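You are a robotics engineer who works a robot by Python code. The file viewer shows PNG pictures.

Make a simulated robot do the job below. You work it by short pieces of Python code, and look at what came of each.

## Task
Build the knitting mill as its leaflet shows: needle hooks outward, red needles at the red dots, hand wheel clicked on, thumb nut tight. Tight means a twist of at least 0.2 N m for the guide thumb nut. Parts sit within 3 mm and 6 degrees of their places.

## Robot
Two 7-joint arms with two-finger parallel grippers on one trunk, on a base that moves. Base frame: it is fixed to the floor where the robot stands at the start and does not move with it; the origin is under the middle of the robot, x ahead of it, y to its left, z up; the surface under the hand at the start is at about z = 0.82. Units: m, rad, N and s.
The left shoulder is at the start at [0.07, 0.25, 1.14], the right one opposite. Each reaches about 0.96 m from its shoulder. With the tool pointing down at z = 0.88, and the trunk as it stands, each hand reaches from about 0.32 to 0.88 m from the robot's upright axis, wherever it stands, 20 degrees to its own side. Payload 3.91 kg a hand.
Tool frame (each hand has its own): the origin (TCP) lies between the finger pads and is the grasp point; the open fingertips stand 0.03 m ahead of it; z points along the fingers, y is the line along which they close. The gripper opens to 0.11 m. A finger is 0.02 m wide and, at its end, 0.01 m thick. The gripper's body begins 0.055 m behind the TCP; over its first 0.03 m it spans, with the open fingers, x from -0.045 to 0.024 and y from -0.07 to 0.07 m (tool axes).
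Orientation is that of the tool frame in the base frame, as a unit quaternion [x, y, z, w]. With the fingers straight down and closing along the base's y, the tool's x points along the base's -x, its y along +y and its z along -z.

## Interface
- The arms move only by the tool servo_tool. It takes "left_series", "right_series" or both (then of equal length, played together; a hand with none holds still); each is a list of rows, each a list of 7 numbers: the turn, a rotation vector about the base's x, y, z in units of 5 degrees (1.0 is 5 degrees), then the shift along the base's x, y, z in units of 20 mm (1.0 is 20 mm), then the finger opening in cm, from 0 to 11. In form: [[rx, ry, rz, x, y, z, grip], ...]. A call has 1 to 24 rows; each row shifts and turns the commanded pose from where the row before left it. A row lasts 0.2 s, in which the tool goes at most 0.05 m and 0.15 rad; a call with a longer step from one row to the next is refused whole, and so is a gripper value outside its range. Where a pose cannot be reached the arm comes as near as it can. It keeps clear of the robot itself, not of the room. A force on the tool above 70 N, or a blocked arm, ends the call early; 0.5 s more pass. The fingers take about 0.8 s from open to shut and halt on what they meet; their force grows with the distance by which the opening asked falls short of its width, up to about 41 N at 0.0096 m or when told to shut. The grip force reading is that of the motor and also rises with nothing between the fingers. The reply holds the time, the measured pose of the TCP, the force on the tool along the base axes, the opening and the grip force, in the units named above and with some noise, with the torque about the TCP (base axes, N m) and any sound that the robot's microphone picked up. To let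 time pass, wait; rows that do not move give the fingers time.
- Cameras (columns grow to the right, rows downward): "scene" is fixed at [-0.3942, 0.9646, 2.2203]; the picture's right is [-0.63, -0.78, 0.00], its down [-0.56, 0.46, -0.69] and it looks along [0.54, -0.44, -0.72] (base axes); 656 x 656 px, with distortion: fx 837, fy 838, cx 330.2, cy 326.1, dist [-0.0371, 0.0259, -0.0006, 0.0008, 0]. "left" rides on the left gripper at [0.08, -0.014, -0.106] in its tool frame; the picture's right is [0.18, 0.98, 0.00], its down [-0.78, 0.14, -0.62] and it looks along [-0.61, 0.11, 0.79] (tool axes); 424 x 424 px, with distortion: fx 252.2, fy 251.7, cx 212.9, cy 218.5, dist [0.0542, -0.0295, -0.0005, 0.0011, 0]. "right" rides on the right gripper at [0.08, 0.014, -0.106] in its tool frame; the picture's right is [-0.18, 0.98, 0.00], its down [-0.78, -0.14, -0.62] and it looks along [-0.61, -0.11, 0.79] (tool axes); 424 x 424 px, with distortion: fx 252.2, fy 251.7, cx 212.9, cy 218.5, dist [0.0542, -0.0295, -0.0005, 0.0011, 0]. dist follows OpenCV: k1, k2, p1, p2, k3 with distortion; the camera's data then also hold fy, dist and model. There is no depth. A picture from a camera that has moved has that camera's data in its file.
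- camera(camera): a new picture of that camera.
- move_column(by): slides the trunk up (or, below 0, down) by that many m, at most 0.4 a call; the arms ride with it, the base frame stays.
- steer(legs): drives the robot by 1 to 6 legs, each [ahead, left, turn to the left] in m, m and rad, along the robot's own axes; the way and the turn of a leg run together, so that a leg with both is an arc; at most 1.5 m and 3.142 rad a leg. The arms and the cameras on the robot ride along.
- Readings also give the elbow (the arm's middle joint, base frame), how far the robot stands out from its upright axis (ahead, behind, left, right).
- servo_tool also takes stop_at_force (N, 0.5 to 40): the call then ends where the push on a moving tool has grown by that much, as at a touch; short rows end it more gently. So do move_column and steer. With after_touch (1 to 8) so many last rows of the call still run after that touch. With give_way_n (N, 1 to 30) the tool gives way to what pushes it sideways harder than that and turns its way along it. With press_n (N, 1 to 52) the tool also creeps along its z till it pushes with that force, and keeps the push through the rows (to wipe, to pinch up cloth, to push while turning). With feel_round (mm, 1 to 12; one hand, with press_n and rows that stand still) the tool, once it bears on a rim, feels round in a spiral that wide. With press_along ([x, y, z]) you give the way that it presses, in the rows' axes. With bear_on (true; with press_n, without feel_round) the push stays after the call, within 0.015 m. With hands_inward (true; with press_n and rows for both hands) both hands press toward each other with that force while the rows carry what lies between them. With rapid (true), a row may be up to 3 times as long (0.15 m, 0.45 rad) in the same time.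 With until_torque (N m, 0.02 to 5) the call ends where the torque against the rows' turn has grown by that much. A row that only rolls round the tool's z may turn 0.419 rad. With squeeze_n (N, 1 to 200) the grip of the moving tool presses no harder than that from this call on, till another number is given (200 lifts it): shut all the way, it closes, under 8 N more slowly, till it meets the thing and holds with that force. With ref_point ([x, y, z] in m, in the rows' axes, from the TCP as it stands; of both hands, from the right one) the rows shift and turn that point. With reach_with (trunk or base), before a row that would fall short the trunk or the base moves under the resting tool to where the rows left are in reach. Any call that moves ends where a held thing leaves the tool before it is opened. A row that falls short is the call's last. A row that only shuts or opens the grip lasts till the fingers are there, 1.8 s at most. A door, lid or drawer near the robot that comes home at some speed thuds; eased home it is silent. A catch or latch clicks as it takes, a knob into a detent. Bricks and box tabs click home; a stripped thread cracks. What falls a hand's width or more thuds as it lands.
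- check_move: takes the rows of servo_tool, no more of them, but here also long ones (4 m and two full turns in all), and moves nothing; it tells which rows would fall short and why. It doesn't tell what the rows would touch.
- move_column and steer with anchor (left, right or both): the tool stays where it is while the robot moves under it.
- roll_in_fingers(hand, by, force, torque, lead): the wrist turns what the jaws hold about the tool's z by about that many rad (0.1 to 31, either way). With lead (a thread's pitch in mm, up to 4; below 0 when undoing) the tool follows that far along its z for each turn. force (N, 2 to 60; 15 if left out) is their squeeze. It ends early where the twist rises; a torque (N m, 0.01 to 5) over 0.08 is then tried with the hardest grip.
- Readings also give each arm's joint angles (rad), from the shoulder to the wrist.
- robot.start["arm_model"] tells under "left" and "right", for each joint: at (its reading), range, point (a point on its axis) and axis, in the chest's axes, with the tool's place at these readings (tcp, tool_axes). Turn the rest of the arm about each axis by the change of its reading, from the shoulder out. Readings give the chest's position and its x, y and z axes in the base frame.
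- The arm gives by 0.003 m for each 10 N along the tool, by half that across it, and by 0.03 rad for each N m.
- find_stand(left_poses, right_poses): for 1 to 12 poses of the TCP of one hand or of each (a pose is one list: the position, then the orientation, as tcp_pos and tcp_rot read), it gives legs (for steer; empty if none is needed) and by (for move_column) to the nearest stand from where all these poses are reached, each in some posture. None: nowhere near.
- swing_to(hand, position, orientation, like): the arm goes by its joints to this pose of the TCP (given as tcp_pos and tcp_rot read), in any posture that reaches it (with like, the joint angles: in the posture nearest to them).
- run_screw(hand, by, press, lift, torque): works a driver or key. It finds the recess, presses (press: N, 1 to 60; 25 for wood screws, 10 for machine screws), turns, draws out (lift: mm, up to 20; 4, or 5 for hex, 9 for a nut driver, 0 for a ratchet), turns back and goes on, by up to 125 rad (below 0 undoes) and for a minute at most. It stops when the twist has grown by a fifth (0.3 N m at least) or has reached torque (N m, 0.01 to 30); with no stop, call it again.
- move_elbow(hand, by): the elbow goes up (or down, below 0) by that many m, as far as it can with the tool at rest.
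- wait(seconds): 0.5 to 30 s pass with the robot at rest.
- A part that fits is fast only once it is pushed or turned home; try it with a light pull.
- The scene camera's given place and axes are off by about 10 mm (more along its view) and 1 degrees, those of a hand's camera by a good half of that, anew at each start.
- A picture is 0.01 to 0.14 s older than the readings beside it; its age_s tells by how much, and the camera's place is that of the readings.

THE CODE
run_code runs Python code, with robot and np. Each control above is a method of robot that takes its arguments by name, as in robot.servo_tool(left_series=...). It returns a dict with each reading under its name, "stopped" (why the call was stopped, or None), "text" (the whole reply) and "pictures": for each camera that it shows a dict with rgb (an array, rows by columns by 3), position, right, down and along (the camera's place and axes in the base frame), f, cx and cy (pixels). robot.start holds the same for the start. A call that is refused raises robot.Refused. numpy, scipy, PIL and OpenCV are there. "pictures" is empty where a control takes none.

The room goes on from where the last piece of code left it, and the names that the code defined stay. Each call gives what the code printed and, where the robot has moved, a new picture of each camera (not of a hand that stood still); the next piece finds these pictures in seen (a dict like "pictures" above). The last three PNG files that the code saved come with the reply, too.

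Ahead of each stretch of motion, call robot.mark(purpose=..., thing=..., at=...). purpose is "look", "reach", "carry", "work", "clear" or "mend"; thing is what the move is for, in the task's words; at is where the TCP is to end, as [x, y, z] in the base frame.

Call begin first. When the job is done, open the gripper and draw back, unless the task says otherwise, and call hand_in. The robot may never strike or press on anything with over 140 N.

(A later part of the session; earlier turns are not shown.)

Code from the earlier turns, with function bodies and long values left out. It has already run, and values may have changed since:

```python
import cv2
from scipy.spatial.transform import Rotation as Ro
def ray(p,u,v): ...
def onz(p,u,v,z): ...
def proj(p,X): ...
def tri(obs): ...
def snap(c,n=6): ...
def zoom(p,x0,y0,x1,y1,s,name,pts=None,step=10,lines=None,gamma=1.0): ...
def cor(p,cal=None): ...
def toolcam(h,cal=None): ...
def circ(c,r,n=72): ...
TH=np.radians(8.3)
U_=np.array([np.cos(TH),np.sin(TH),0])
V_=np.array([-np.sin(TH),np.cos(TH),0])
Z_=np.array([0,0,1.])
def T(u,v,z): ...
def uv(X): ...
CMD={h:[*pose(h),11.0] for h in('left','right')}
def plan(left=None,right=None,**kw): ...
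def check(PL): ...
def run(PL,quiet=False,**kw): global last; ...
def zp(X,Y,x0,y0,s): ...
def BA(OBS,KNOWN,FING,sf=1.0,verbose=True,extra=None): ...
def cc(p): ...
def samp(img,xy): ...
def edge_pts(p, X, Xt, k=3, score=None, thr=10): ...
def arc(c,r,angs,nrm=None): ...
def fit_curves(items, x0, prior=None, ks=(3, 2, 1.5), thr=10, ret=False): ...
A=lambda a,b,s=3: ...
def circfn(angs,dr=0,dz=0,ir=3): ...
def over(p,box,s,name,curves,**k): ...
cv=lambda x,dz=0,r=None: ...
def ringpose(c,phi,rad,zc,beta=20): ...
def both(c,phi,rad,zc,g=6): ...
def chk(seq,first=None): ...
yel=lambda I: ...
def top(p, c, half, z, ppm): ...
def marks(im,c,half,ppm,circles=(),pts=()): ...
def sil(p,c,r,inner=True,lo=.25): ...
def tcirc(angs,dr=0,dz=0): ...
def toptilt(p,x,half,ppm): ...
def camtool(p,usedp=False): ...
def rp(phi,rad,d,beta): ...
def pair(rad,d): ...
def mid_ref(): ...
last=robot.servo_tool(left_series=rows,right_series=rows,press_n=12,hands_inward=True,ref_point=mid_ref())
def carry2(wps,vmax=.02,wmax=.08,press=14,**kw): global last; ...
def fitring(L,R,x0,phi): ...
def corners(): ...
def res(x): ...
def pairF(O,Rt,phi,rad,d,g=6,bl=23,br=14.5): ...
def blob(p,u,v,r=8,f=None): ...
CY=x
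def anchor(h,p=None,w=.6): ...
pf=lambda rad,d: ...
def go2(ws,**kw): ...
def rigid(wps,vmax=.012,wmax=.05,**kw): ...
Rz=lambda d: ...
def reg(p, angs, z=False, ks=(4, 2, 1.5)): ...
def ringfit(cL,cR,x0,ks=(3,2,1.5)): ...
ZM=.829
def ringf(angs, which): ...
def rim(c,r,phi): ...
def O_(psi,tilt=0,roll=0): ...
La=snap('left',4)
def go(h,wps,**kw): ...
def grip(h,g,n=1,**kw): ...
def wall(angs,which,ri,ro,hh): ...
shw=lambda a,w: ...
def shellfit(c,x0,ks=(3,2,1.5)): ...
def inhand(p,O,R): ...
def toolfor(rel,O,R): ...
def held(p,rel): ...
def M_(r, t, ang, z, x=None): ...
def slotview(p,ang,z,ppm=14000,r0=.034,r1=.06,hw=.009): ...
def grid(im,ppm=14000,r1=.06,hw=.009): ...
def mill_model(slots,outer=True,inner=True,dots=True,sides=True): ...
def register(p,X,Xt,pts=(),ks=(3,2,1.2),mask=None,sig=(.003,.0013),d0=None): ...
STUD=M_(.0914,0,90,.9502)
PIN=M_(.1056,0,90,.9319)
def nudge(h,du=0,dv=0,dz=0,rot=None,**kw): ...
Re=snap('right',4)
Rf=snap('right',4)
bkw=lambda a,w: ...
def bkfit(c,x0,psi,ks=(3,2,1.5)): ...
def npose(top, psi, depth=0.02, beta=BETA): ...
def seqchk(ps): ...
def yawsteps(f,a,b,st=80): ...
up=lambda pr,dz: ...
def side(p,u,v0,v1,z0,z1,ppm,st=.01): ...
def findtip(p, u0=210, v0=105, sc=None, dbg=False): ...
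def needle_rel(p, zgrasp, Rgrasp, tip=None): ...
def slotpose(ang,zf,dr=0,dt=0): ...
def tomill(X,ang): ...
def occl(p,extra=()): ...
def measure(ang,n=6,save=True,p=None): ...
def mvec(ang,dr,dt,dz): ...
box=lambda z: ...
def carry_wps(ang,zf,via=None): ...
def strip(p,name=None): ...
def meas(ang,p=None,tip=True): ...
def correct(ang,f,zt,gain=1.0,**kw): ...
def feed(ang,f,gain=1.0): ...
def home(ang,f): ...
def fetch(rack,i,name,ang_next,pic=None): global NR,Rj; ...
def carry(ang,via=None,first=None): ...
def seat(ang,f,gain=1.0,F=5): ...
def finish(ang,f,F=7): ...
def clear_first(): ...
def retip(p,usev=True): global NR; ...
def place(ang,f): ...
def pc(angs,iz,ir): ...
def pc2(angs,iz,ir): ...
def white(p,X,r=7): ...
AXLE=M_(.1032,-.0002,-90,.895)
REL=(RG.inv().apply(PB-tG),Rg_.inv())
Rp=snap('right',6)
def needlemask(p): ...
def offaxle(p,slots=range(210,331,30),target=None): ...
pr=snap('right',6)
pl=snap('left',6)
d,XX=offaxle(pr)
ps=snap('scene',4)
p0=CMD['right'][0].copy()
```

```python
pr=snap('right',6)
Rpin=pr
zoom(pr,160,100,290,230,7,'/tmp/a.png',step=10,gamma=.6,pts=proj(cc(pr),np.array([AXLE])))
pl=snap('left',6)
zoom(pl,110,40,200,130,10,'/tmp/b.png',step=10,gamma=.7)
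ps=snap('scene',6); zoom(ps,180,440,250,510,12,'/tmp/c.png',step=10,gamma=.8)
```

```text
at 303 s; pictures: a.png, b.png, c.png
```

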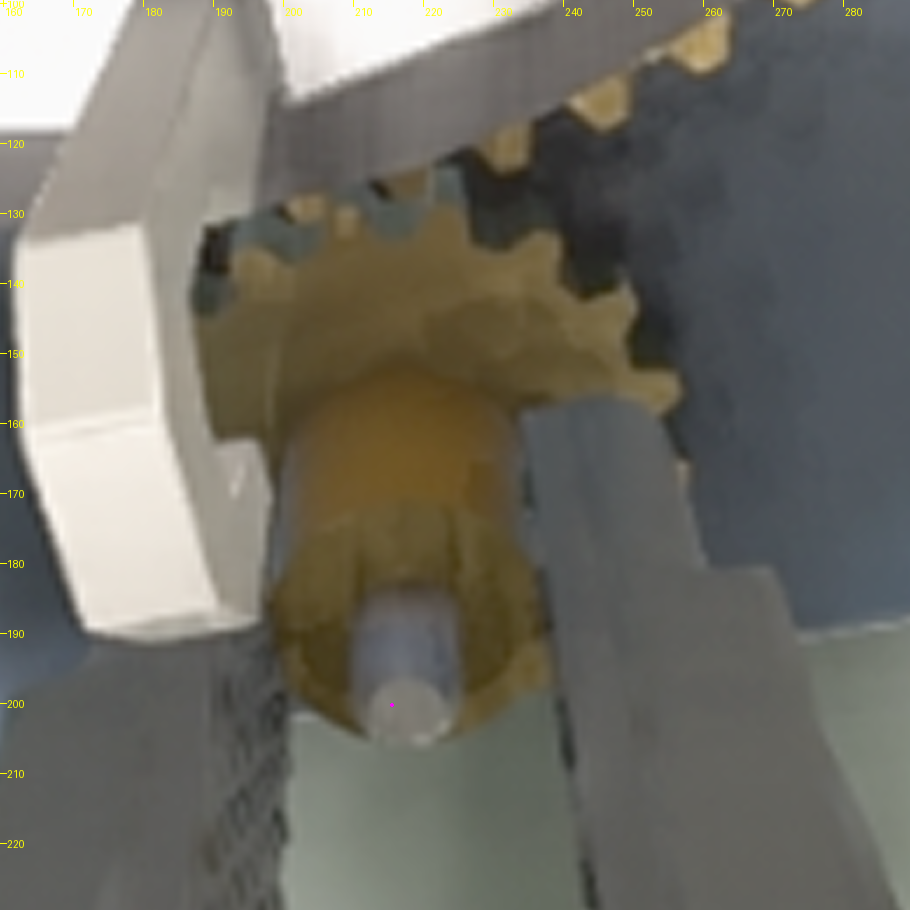

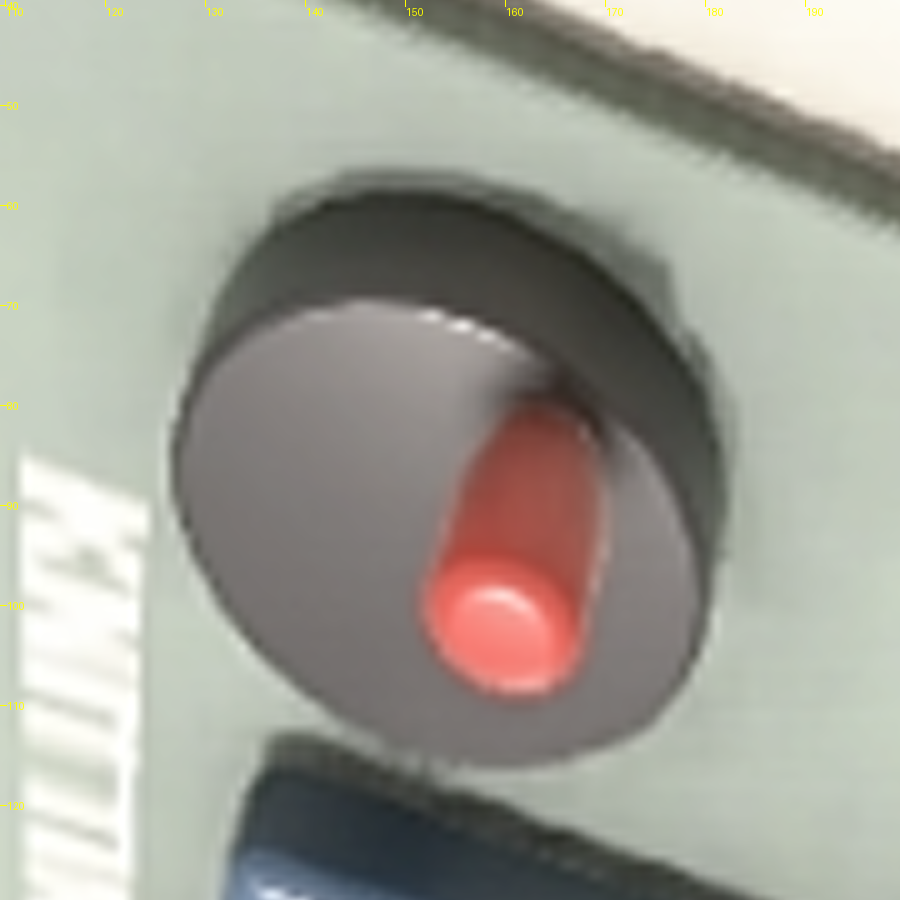

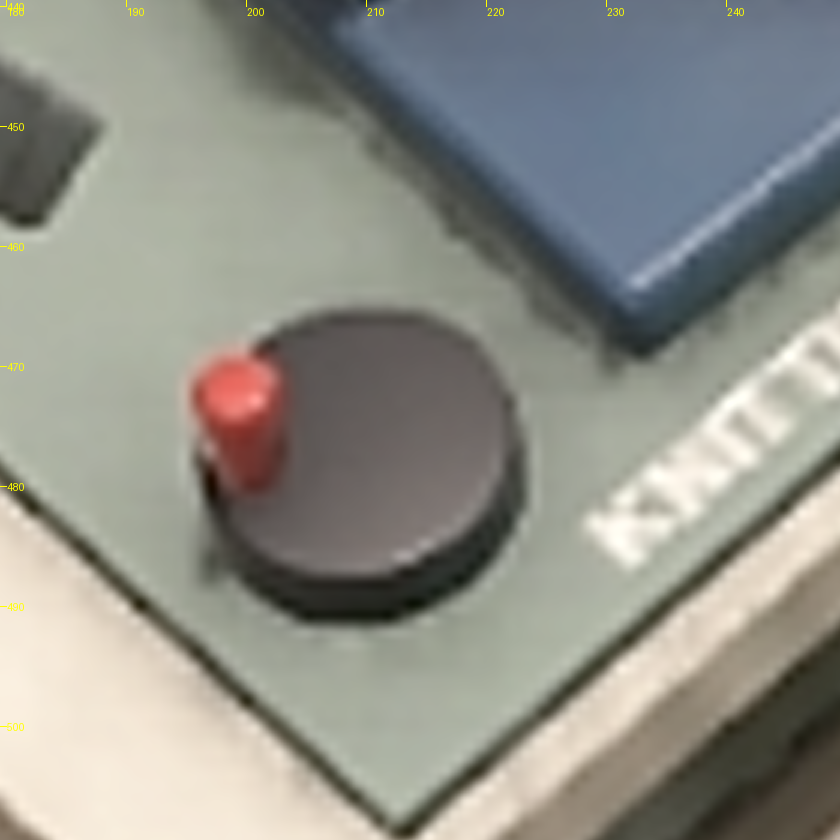

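```python
Lw=pl
c=cor(Lw); sc=cor(ps)
# knob top and base
k_top=[(c,*zp(500,618,110,40,10)),(sc,*zp(236,388,180,440,12))]
X,e=tri(k_top); print('knob top',uv(X),e)
print('disc top centre',uv(tri([(c,*zp(440,535,110,40,10)),(sc,*zp(355,443,180,440,12))])[0]))
camaz=lambda c,ctr:np.degrees(np.arctan2(*(uv(c['position'])[:2]-ctr)[::-1]))
ctr=np.array([.525,.543]); print(camaz(c,ctr),uv(c['position']))
a0=camaz(c,ctr)
def topf(angs): return lambda x,e:arc(T(x[0],x[1],ZM+x[3]),x[2],angs+e)
def botf(angs): return lambda x,e:arc(T(x[0],x[1],ZM+.0005),x[2],angs+e)
for x0 in ([.526,.543,.025,.013],):
    x,info=fit_curves([(c,topf(A(a0+40,a0+290,8))),(c,botf(A(a0-70,a0+70,8)))],x0,ks=(5,3,2,1.2))
    print(x,info)
WH=x
over(c,(110,40,200,130),10,'/tmp/b.png',[circ(T(x[0],x[1],ZM+x[3]),x[2]),circ(T(x[0],x[1],ZM),x[2])],gamma=.7)
over(sc,(180,440,250,510),12,'/tmp/c.png',[circ(T(x[0],x[1],ZM+x[3]),x[2]),circ(T(x[0],x[1],ZM),x[2])],gamma=.7)
zoom(cor(La),0,0,424,424,2,'/tmp/a.png',step=20,lines=[proj(cor(La),circ(T(x[0],x[1],ZM+x[3]),x[2]))])
```

```text
knob top [0.534  0.5589 0.8685] [0.0010683064432168501, 0.0010683064432167252]
disc top centre [0.5262 0.5446 0.8443]
84.94394992831309 [0.5413 0.7269 1.0586]
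[0.5263 0.5433 0.026  0.0141] [(27, 0.1), (18, 0.12)]
at 303 s; pictures: b.png, c.png, a.png
```

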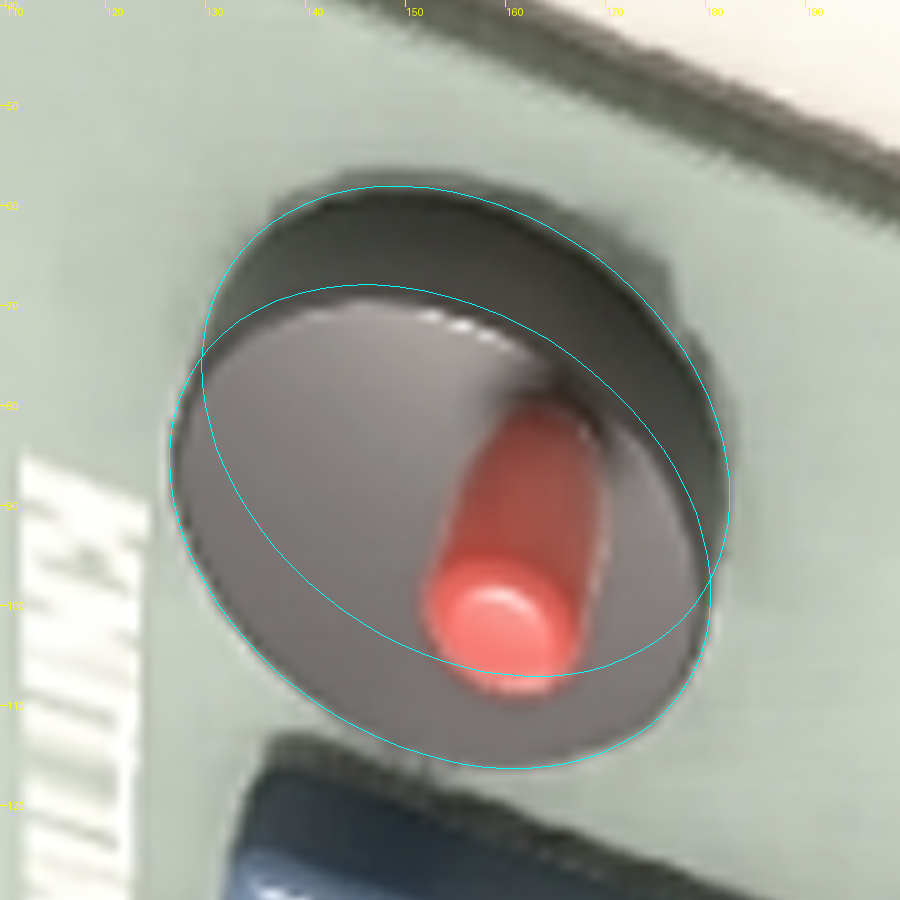

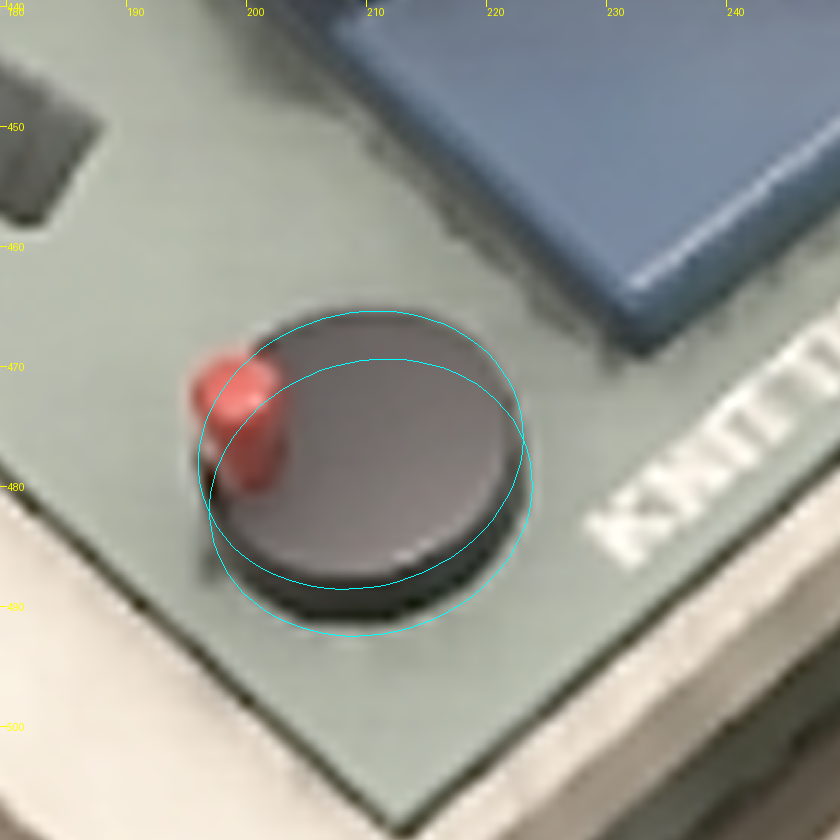

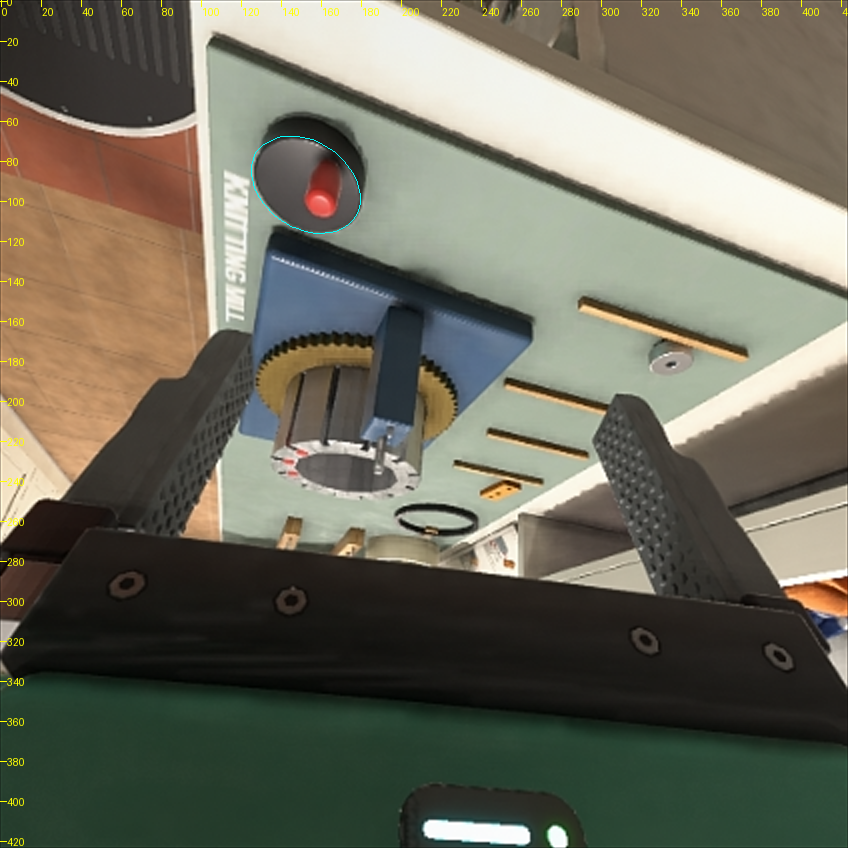

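```python
def seg3(a,b,n=10): return np.linspace(a,b,n)
Ls=[seg3(T(.877,.11,.98),T(.877,.62,.98)),seg3(T(.877,.11,.829),T(.877,.11,.98)),seg3(T(.877,.11,.93),T(.877,.62,.93)),seg3(T(.877,.11,.829),T(.877,.62,.829))]
over(sc,(0,170,330,420),3,'/tmp/a.png',Ls,step=20)
over(cor(Re),(0,0,424,424),2,'/tmp/b.png',Ls,step=20)
over(cor(Rf),(0,0,424,424),2,'/tmp/c.png',Ls,step=20)
print(uv(Re['position']),uv(Rf['position']))
```

```text
[0.7109 0.1373 0.9834] [0.7092 0.1397 0.9937]
at 303 s; pictures: a.png, b.png, c.png
```

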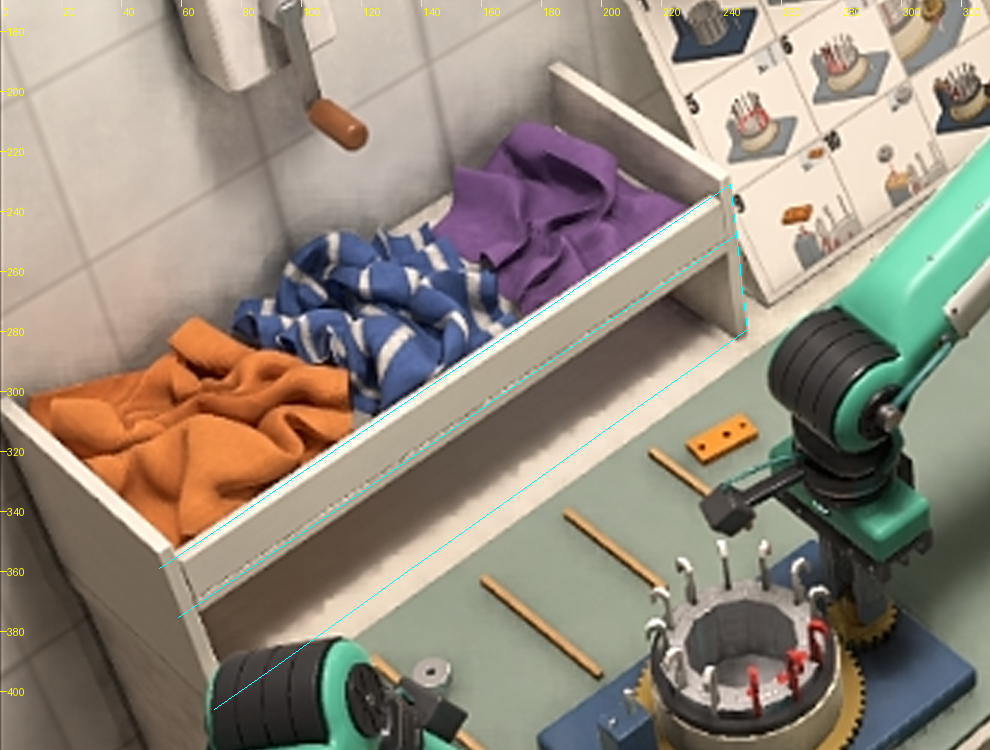

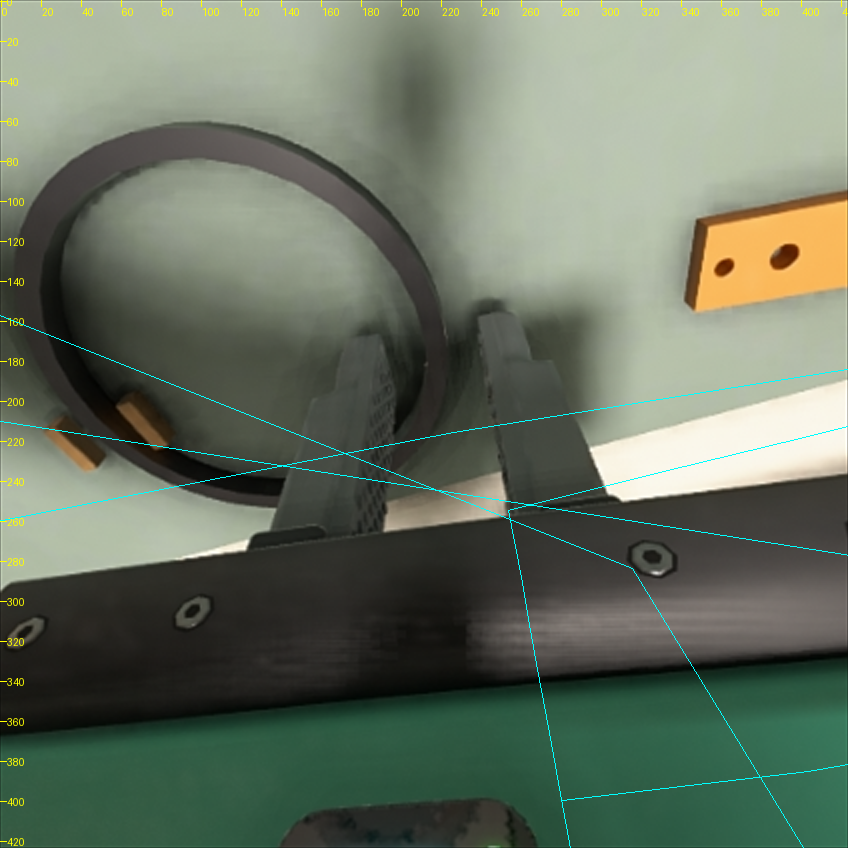

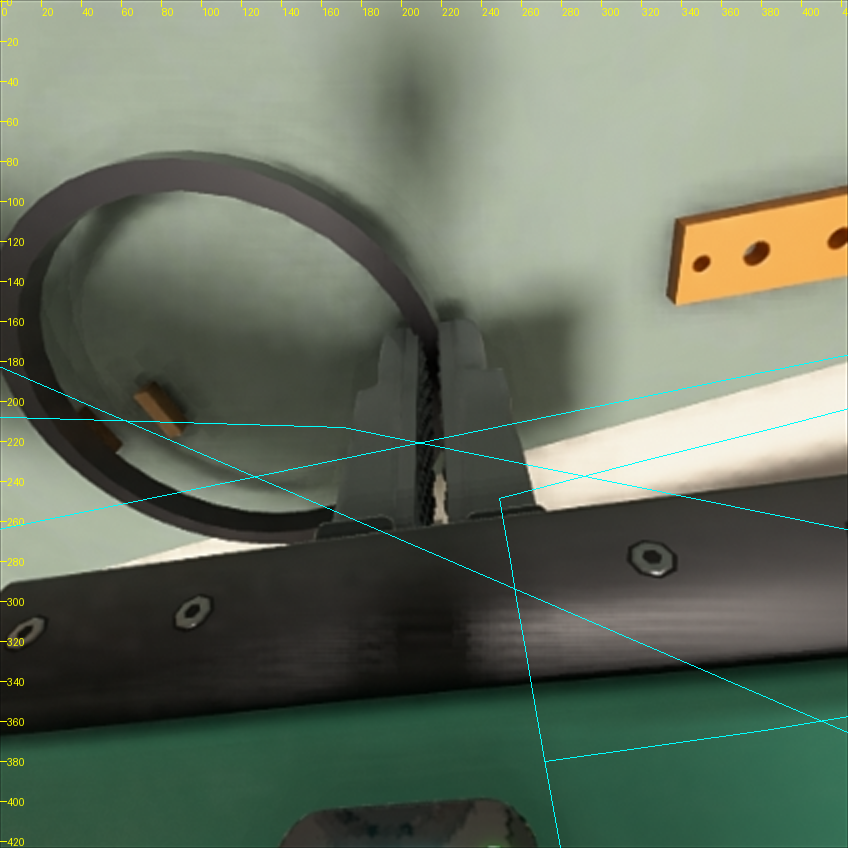

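```python
tcr=toolcam('right'); tcl=toolcam('left')
for nm,tc,px in(('R rail end',tcr,(4,291)),('L rail end',tcl,(22,265)),('L carrier',tcl,(15,251))):
    o,d=ray(tc,*px)
    for z in(-.055,-.058):
        print(nm,o+d*(z-o[2])/d[2])
cf=cor(Rf); ce=cor(Re)
zoom(cf,320,80,424,170,9,'/tmp/a.png',step=10)
zoom(ce,330,85,424,165,10,'/tmp/b.png',step=10)
zoom(sc,215,295,265,335,18,'/tmp/c.png',step=5)
pw=T(.5262,.5438,0)
for psi in (80,):
    PLl=plan(left=[(T(.55,.58,.99),O_(0,10),9),(T(.5262,.5438,.90),O_(psi),7),(T(.5262,.5438,.861),O_(psi),7)])
    print(len(PLl['left']),check(PLl))
for psi in (-270,-90):
    PLr=plan(right=[(CMD['right'][0]+T(0,0,.08),None,4),(T(.70,.22,.99),O_((psi-93)/2),4),(T(.795,.205,.92),O_(psi),4),(T(.795,.205,.861),O_(psi),4)])
    print(len(PLr['right']),check(PLr))
```

```text
R rail end [ 0.0216 -0.0562 -0.055 ]
R rail end [ 0.0249 -0.0516 -0.058 ]
L rail end [ 0.0195 -0.0621 -0.055 ]
L rail end [ 0.0234 -0.0595 -0.058 ]
L carrier [ 0.0253 -0.0625 -0.055 ]
L carrier [ 0.0289 -0.0598 -0.058 ]
24 every row is in reach
28 every row is in reach
11 every row is in reach
at 303 s; pictures: scene, a.png, b.png, c.png
```

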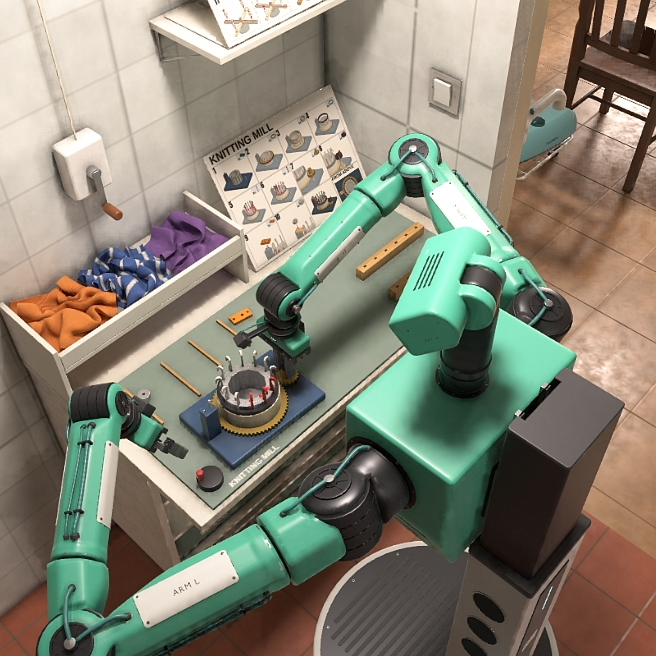

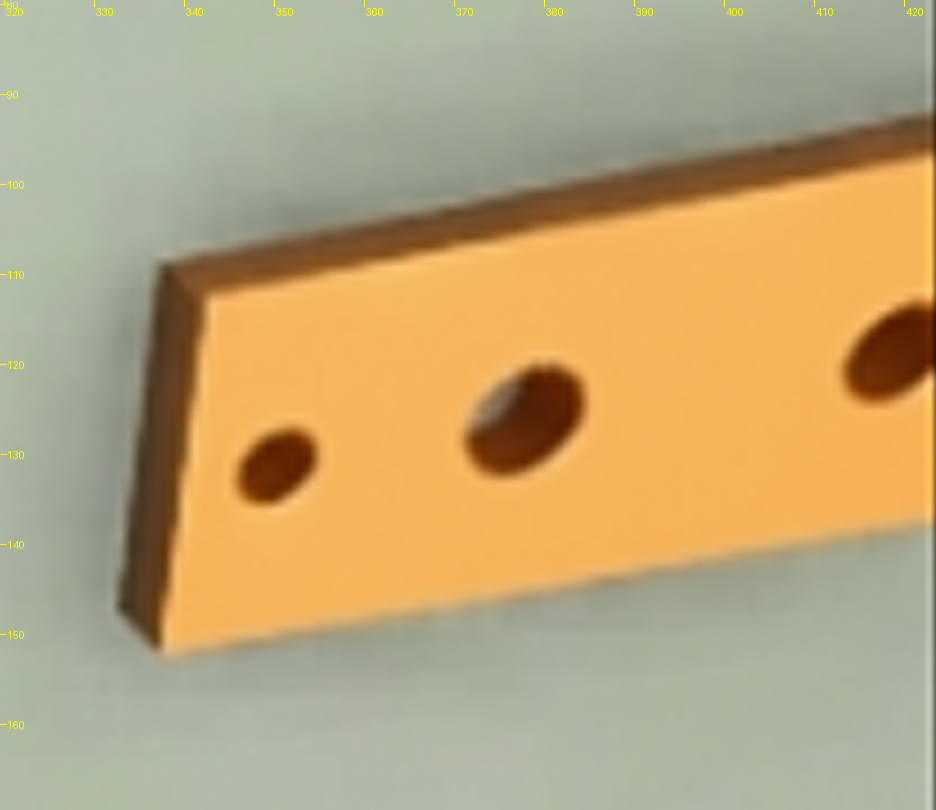

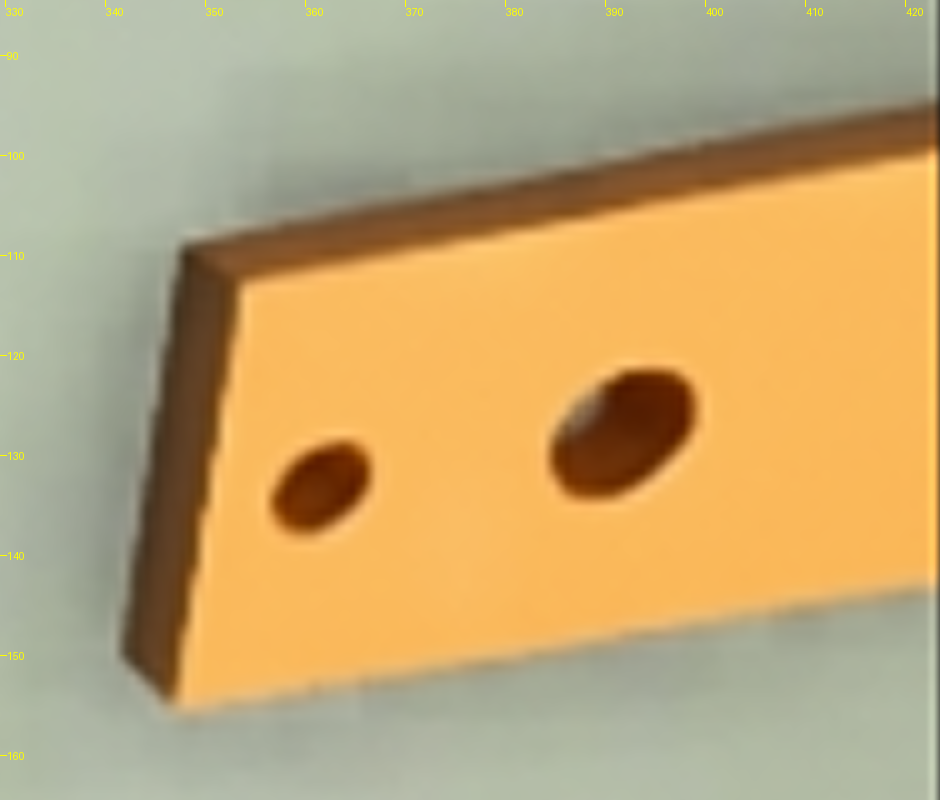

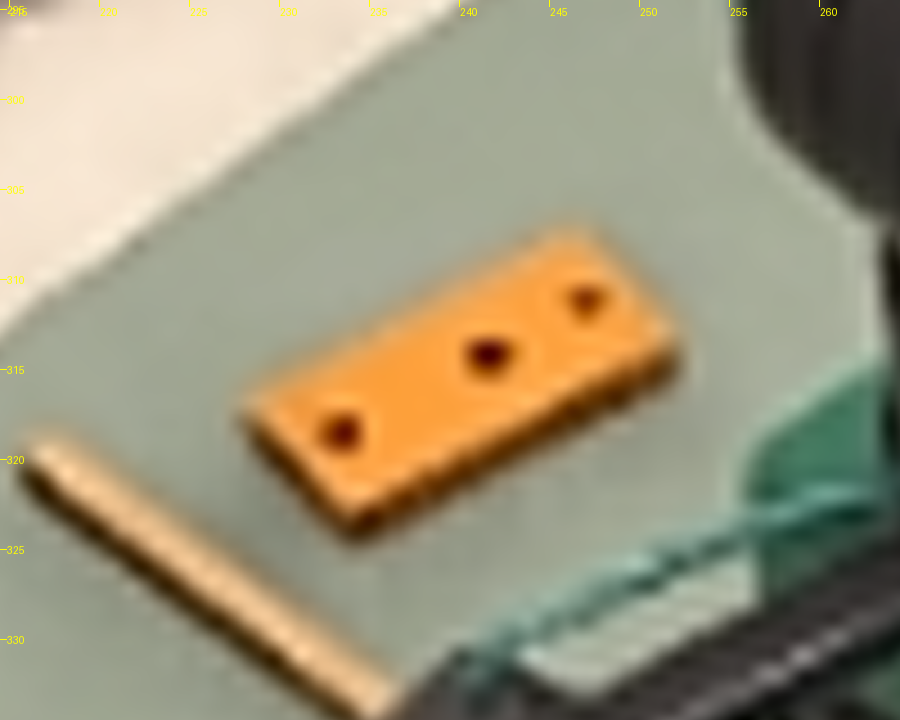

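```python
def height(c,pb,pt,z0=ZM):
    B=onz(c,*pb,z0); hs=np.linspace(0,.04,801); e=[np.linalg.norm(proj(c,B+h*Z_)[0]-pt) for h in hs]; return B,hs[np.argmin(e)],min(e)
for c,x0,y0,s,b1,t1,b2,t2,h3,hm,h1 in((cf,320,80,9,(160,262),(205,297),(119,607),(163,655),(277,466),(525,420),(897,353)),(ce,330,85,10,(184,245),(242,286),(123,655),(175,712),(321,488),(623,434),None)):
    Z=lambda q:np.array(zp(*q,x0,y0,s))
    B1,hh1,e1=height(c,Z(b1),Z(t1)); B2,hh2,e2=height(c,Z(b2),Z(t2)); hh=(hh1+hh2)/2
    print(uv(B1),uv(B2),'w',np.linalg.norm(B1-B2),hh1,hh2,e1,e2)
    H=[uv(onz(c,*Z(q),ZM+hh)) for q in(h3,hm,h1) if q]; print(H,[np.linalg.norm(a-b) for a,b in zip(H,H[1:])],'end to small',np.linalg.norm((uv(B1)+uv(B2))[:2]/2-H[0][:2]), np.degrees(np.arctan2(*(H[-1]-H[0])[1::-1])))
for q in((235,408),(352,520),(680,335),(570,222),(341,432),(488,355),(586,300)): print(uv(onz(sc,*zp(*q,215,295,18),ZM+.006)))
print(uv(STUD),uv(PIN),uv(AXLE))
```

```text
[0.784  0.1883 0.829 ] [0.8071 0.1843 0.829 ] w 0.023516944532996787 0.0074 0.0082 0.33582454953097374 0.2180138511238671
[array([0.7966, 0.1919, 0.8368]), array([0.7992, 0.2067, 0.8368]), array([0.803 , 0.2282, 0.8368])] [np.float64(0.014967669418324246), np.float64(0.021858353891852745)] end to small 0.005696562391851423 79.9341044821597
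[0.784  0.1867 0.829 ] [0.8073 0.1825 0.829 ] w 0.02369701478114187 0.007350000000000001 0.007850000000000001 0.20525931774356565 0.3419764156973313
[array([0.7967, 0.1903, 0.8366]), array([0.7993, 0.2053, 0.8366])] [np.float64(0.015212786776148728)] end to small 0.005785635567025078 79.90730173823273
[0.818  0.2306 0.835 ]
[0.7929 0.2337 0.835 ]
[0.7856 0.1839 0.835 ]
[0.8104 0.1797 0.835 ]
[0.805  0.2243 0.835 ]
[0.8011 0.2027 0.835 ]
[0.7989 0.1878 0.835 ]
[0.595  0.4675 0.9502] [0.5957 0.4817 0.9319] [0.5849 0.2732 0.895 ]
at 303 s; pictures: none, as the robot has not moved
```

```python
pr0=CMD['right'][0].copy()
robot.mark(purpose='clear',thing='pinion',at=list(pr0+T(0,0,.08)))
grip('right',3.6,quiet=True)
GM=np.array([.7995,.2055]); WC=np.array([.5262,.5438])
PL=plan(right=[(pr0+T(0,-.002,.05),None,3.6),(pr0+T(.02,-.015,.09),O_(-105),3.8),(T(.70,.22,.995),O_(-200),4),(T(.785,.206,.955),O_(-278),4),(T(*GM,.885),O_(-279),4)],
        left=[(T(.55,.58,.985),O_(5,8),9),(T(.529,.549,.925),O_(78),7.4),(T(*WC,.885),O_(80),7),(T(*WC,.8625),O_(80),7)],wmax=.148)
print(len(PL['left']),check(PL))
robot.mark(purpose='reach',thing='hand wheel and guide',at=list(T(*WC,.8625)))
run(PL)
```

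```text
27 every row is in reach
stopped None t 311.4
left uv [0.5264 0.544  0.862 ] psi 88.4 z [-0.0057  0.0001 -1.    ] open 0.0699 gf 0.0 F [0.0, 0.3, 0.0] M [-0.01, 0.01, -0.01]
   q [1.124, 1.012, -1.339, 2.267, 1.295, -1.604, 2.623] elbow [0.3808 0.8828 1.0479]
right uv [0.8004 0.2069 0.8861] psi 89.5 z [-0.0057 -0.0056 -1.    ] open 0.0391 gf 0.1 F [-0.1, 0.0, 0.2] M [-0.02, 0.0, -0.03]
   q [1.838, 0.237, -2.239, 1.25, -1.089, 1.119, 2.532] elbow [ 0.5519 -0.0243  1.2341]
["left joints allow a turn about the tool's z of: [5.585, -0.349]", "right joints allow a turn about the tool's z of: [0.524, -5.585]"]
   err mm [ 0.2442  0.2025 -0.5   ] deg [0.0048 0.3241 0.0793]
   err mm [0.8549 1.4312 1.1   ] deg [-0.3222  0.3261  0.2138]
at 311 s; pictures: scene, right, left
```

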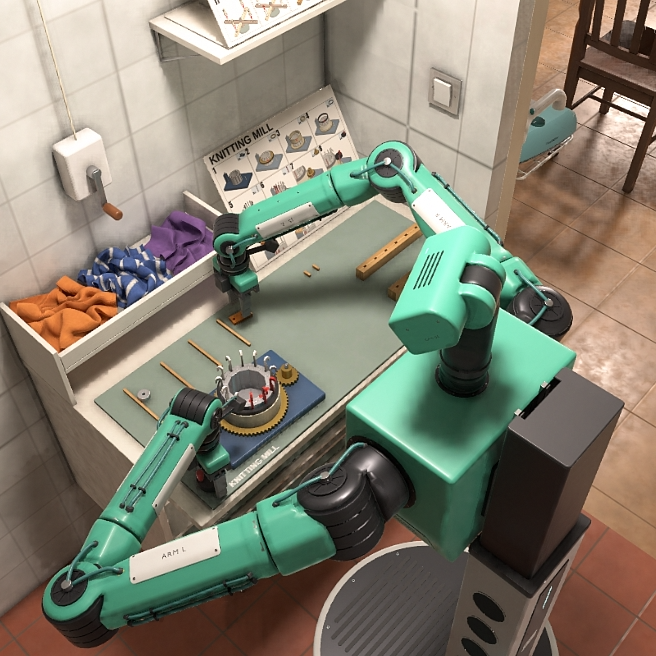

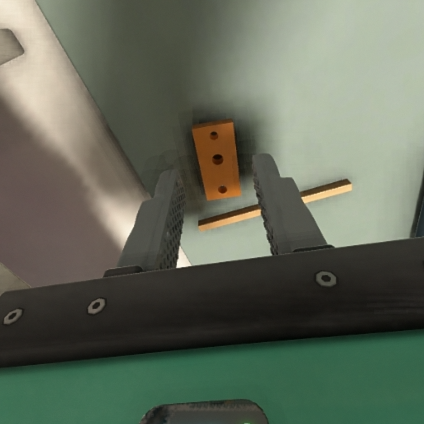

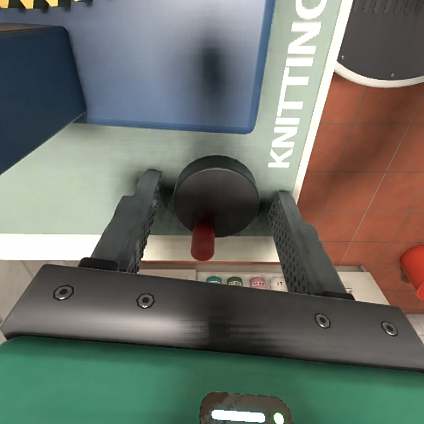

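```python
Lw1=snap('left',6); Rg1=snap('right',6)
c=cor(Lw1); a0=camaz(c,WC)
x,info=fit_curves([(c,lambda x,e:arc(T(x[0],x[1],ZM+x[3]),x[2],np.r_[A(a0+60,a0+135,6),A(a0+190,a0+300,6)]+e)),(c,lambda x,e:arc(T(x[0],x[1],ZM+.001),x[2],A(a0-60,a0+60,6)+e))],[*WC,.026,.015],ks=(5,3,2,1.2))
print(x,info); WH=x
t,R=camtool(Lw1); print('tool from cam',uv(t),'wheel in tool',R.inv().apply(T(x[0],x[1],ZM)-t))
over(c,(140,140,300,280),6,'/tmp/a.png',[circ(T(x[0],x[1],ZM+x[3]),x[2]),circ(T(x[0],x[1],ZM+.001),x[2])],gamma=.6)
zoom(cor(Rg1),165,105,275,215,8,'/tmp/b.png',gamma=.8)
t,R=camtool(Rg1); print(uv(t))
```

```text
[0.5269 0.5422 0.0258 0.0148] [(29, 0.28), (21, 0.12)]
tool from cam [0.5264 0.542  0.8627] wheel in tool [-0.0002 -0.0006  0.0337]
[0.7994 0.2076 0.8873]
at 311 s; pictures: a.png, b.png
```

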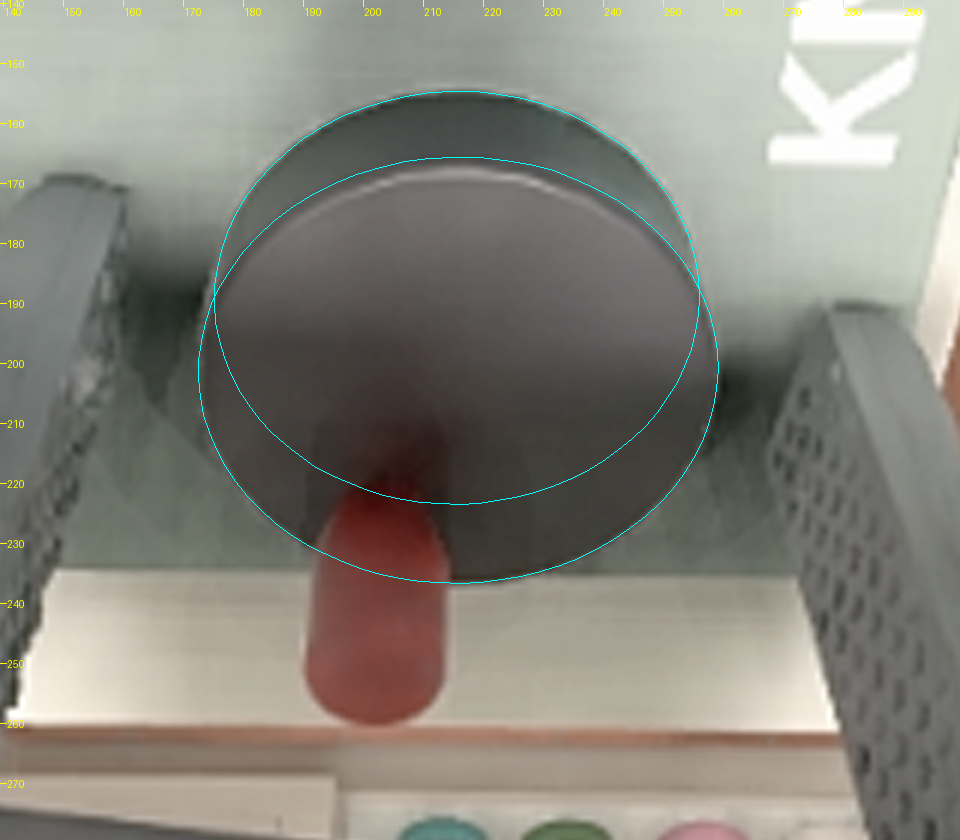

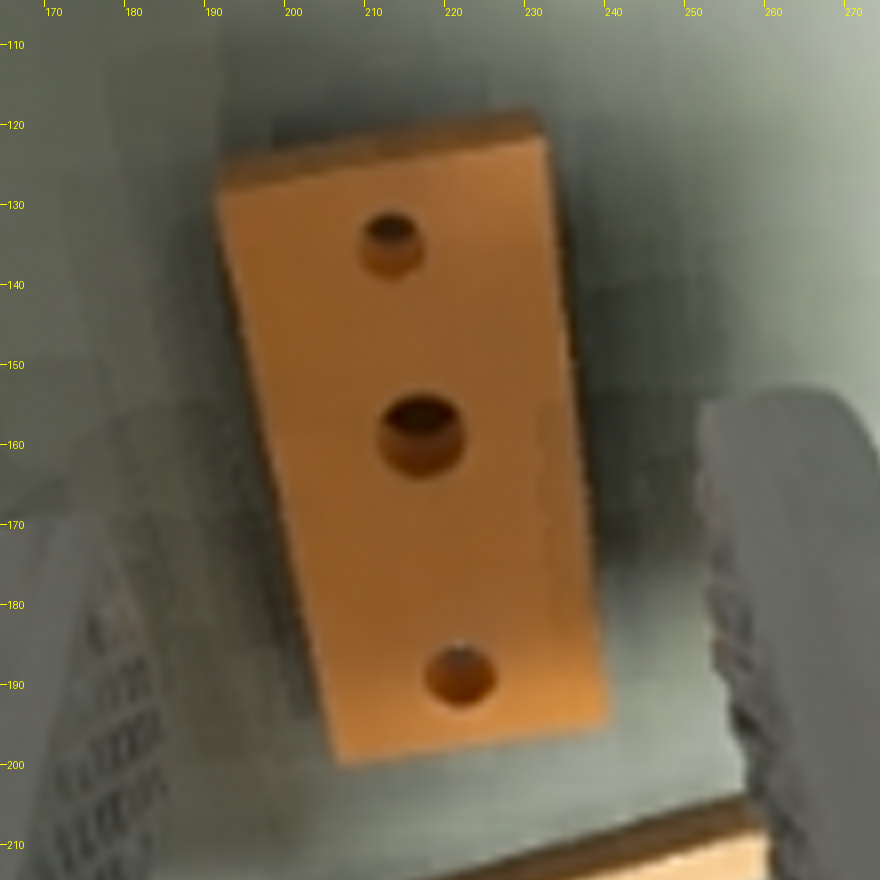

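```python
c=cor(Rg1); Zg=lambda q:np.array(zp(*q,165,105,8))
for q in((391,246),(421,436),(461,676),(216,196),(546,140),(611,720),(338,768)): print(uv(onz(c,*Zg(q),ZM+.008)))
def gframe(x): # x: u,v,z(bottom),yaw(rad, toward eye),tu,tv
    R=Ro.from_rotvec(x[4]*U_+x[5]*V_)*Ro.from_rotvec([0,0,x[3]+TH]); return T(*x[:3]),R
GD=dict(w=.012,a=-.021,b=.031,h=.008,s3=-.015,s1=.022,r3=.0024,rm=.0034,r1=.003)
def gcurves(x,e,G=None,parts=('h3','hm','h1','ea','eb','l','r'),sl=(0,1)):
    G=G or GD; O,R=gframe(x); out=[]
    an=np.radians(np.arange(0,360,24)+e*10); s=np.linspace(.1,.9,8)+e*.1
    for k in parts:
        if k[0]=='h':
            xx={'h3':G['s3'],'hm':0,'h1':G['s1']}[k]; r=G['r'+k[1]]; P_=np.c_[xx+r*np.cos(an),r*np.sin(an),0*an+G['h']]
        elif k in('ea','eb'): P_=np.c_[0*s+G[k[1]],(2*s-1)*G['w'],0*s+G['h']]
        elif k=='ba': P_=np.c_[0*s+G['a'],(2*s-1)*G['w'],0*s]
        else: s2=sl[0]+(sl[1]-sl[0])*s; P_=np.c_[G['a']+(G['b']-G['a'])*s2,0*s+(G['w'] if k=='l' else -G['w']),0*s+G['h']]
        out.append(O+R.apply(P_))
    return out
keys=['w','a','b','h','s3','s1','r3','rm','r1']
fn=lambda x,e:np.vstack(gcurves([x[0],x[1],ZM,x[2],0,0],e,dict(zip(keys,x[3:])),parts=('h3','hm','h1','ea','eb','l','r','ba')))
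hm=uv(onz(c,*Zg((421,436)),ZM+.008))
x,info=fit_curves([(c,fn)],[hm[0],hm[1],np.radians(80)]+[GD[k] for k in keys],prior=[.01,.01,.1]+[.001]*3+[.0001]+[.001]*5,ks=(2,1.5,1),thr=5)
print(x[:2],np.degrees(x[2]),{k:round(v*1e3,2) for k,v in zip(keys,x[3:])},info)
over(c,(165,105,275,215),8,'/tmp/b.png',gcurves([x[0],x[1],ZM,x[2],0,0],0,dict(zip(keys,x[3:])),parts=('h3','hm','h1','ea','eb','l','r','ba')),gamma=.8)
GX=x
t,R=camtool(Rg1); print('mid hole in tool',R.inv().apply(T(x[0],x[1],ZM)-t))
```

```text
[0.7953 0.1913 0.837 ]
[0.798  0.2062 0.837 ]
[0.8018 0.228  0.837 ]
[0.8061 0.1837 0.837 ]
[0.7824 0.1879 0.837 ]
[0.7909 0.2366 0.837 ]
[0.8149 0.2333 0.837 ]
[0.798  0.2064] 79.98341696009356 {'w': np.float64(12.1), 'a': np.float64(-21.03), 'b': np.float64(29.17), 'h': np.float64(7.95), 's3': np.float64(-15.12), 's1': np.float64(22.18), 'r3': np.float64(2.41), 'rm': np.float64(3.48), 'r1': np.float64(2.93)} [(85, 0.07)]
mid hole in tool [0.0013 0.001  0.0583]
at 311 s; pictures: b.png
```

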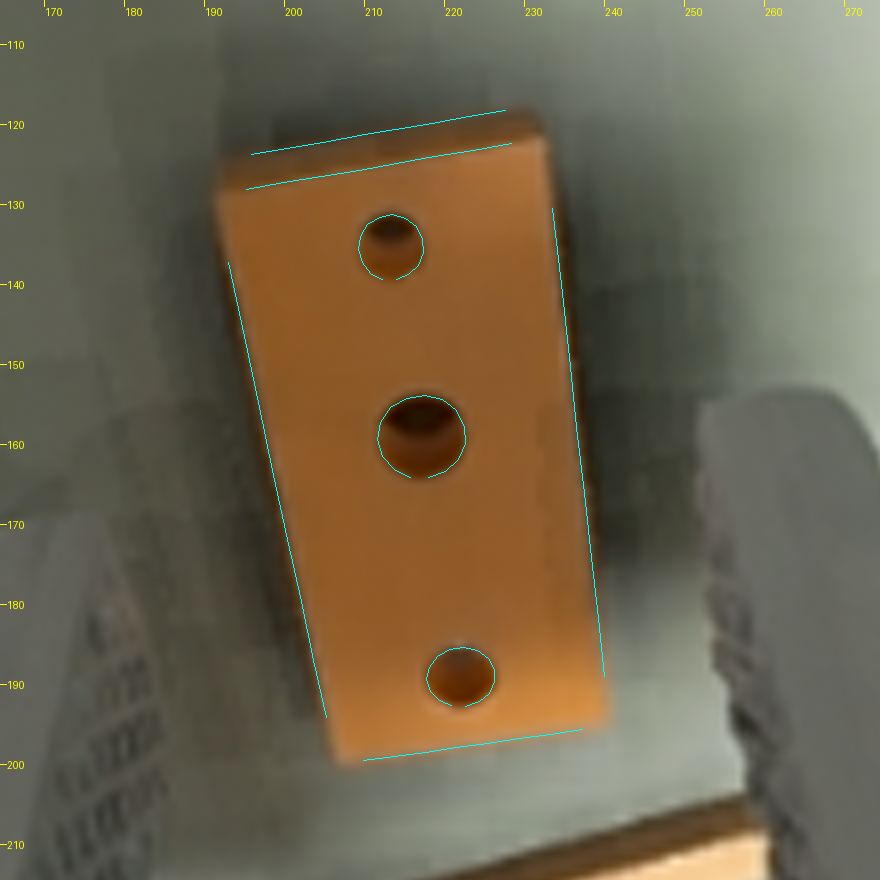

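```python
GD=dict(w=.012,a=-.021,b=.029,h=.008,s3=-.015,s1=.022,r3=.0024,rm=.0035,r1=.003)
tg=T(.7985,.2058,.860)
robot.mark(purpose='reach',thing='guide',at=list(tg))
go('right',[(tg,O_(-280),3.6)],vmax=.005,ease=False,stop_at_force=4)
if not last['stopped']:
    run({'right':[(*CMD['right'][:2],0)],'left':[(*CMD['left'][:2],0)]},squeeze_n=200)
Lw2=snap('left',6); Rg2=snap('right',6)
```

```text
stopped None t 313.2
right uv [0.7995 0.2067 0.8605] psi 88.4 z [-0.0058 -0.0084 -0.9999] open 0.0359 gf 0.1 F [0.8, 0.4, -0.4] M [0.01, 0.0, -0.03]
   q [1.801, 0.23, -2.255, 1.239, -1.105, 1.086, 2.553] elbow [ 0.5567 -0.0193  1.22  ]
["right joints allow a turn about the tool's z of: [0.524, -5.585]"]
   err mm [1.0055 0.8509 0.5   ] deg [-0.4813  0.3313  0.0793]
stopped None t 314.2
right uv [0.7996 0.2066 0.8605] psi 88.4 z [-0.0028  0.     -1.    ] open 0.0232 gf 40.7 F [-0.1, -0.04, 0.01] M [-0.02, 0.02, -0.02]
   q [1.803, 0.234, -2.253, 1.244, -1.108, 1.079, 2.555] elbow [ 0.5551 -0.0219  1.2177]
left uv [0.5265 0.5436 0.8621] psi 88.4 z [-0.0028  0.0029 -1.    ] open 0.0508 gf 41.3 F [0.06, 0.33, 0.1] M [0.01, 0.0, 0.01]
   q [1.124, 1.011, -1.34, 2.269, 1.292, -1.606, 2.627] elbow [0.3808 0.8828 1.0479]
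["left joints allow a turn about the tool's z of: [5.585, -0.349]", "right joints allow a turn about the tool's z of: [0.524, -5.585]"]
   err mm [1.1045 0.8365 0.5   ] deg [0.0024 0.162  0.0793]
   err mm [ 0.2854 -0.2077 -0.4   ] deg [0.1645 0.1596 0.0793]
at 314 s; pictures: scene, right, left
```

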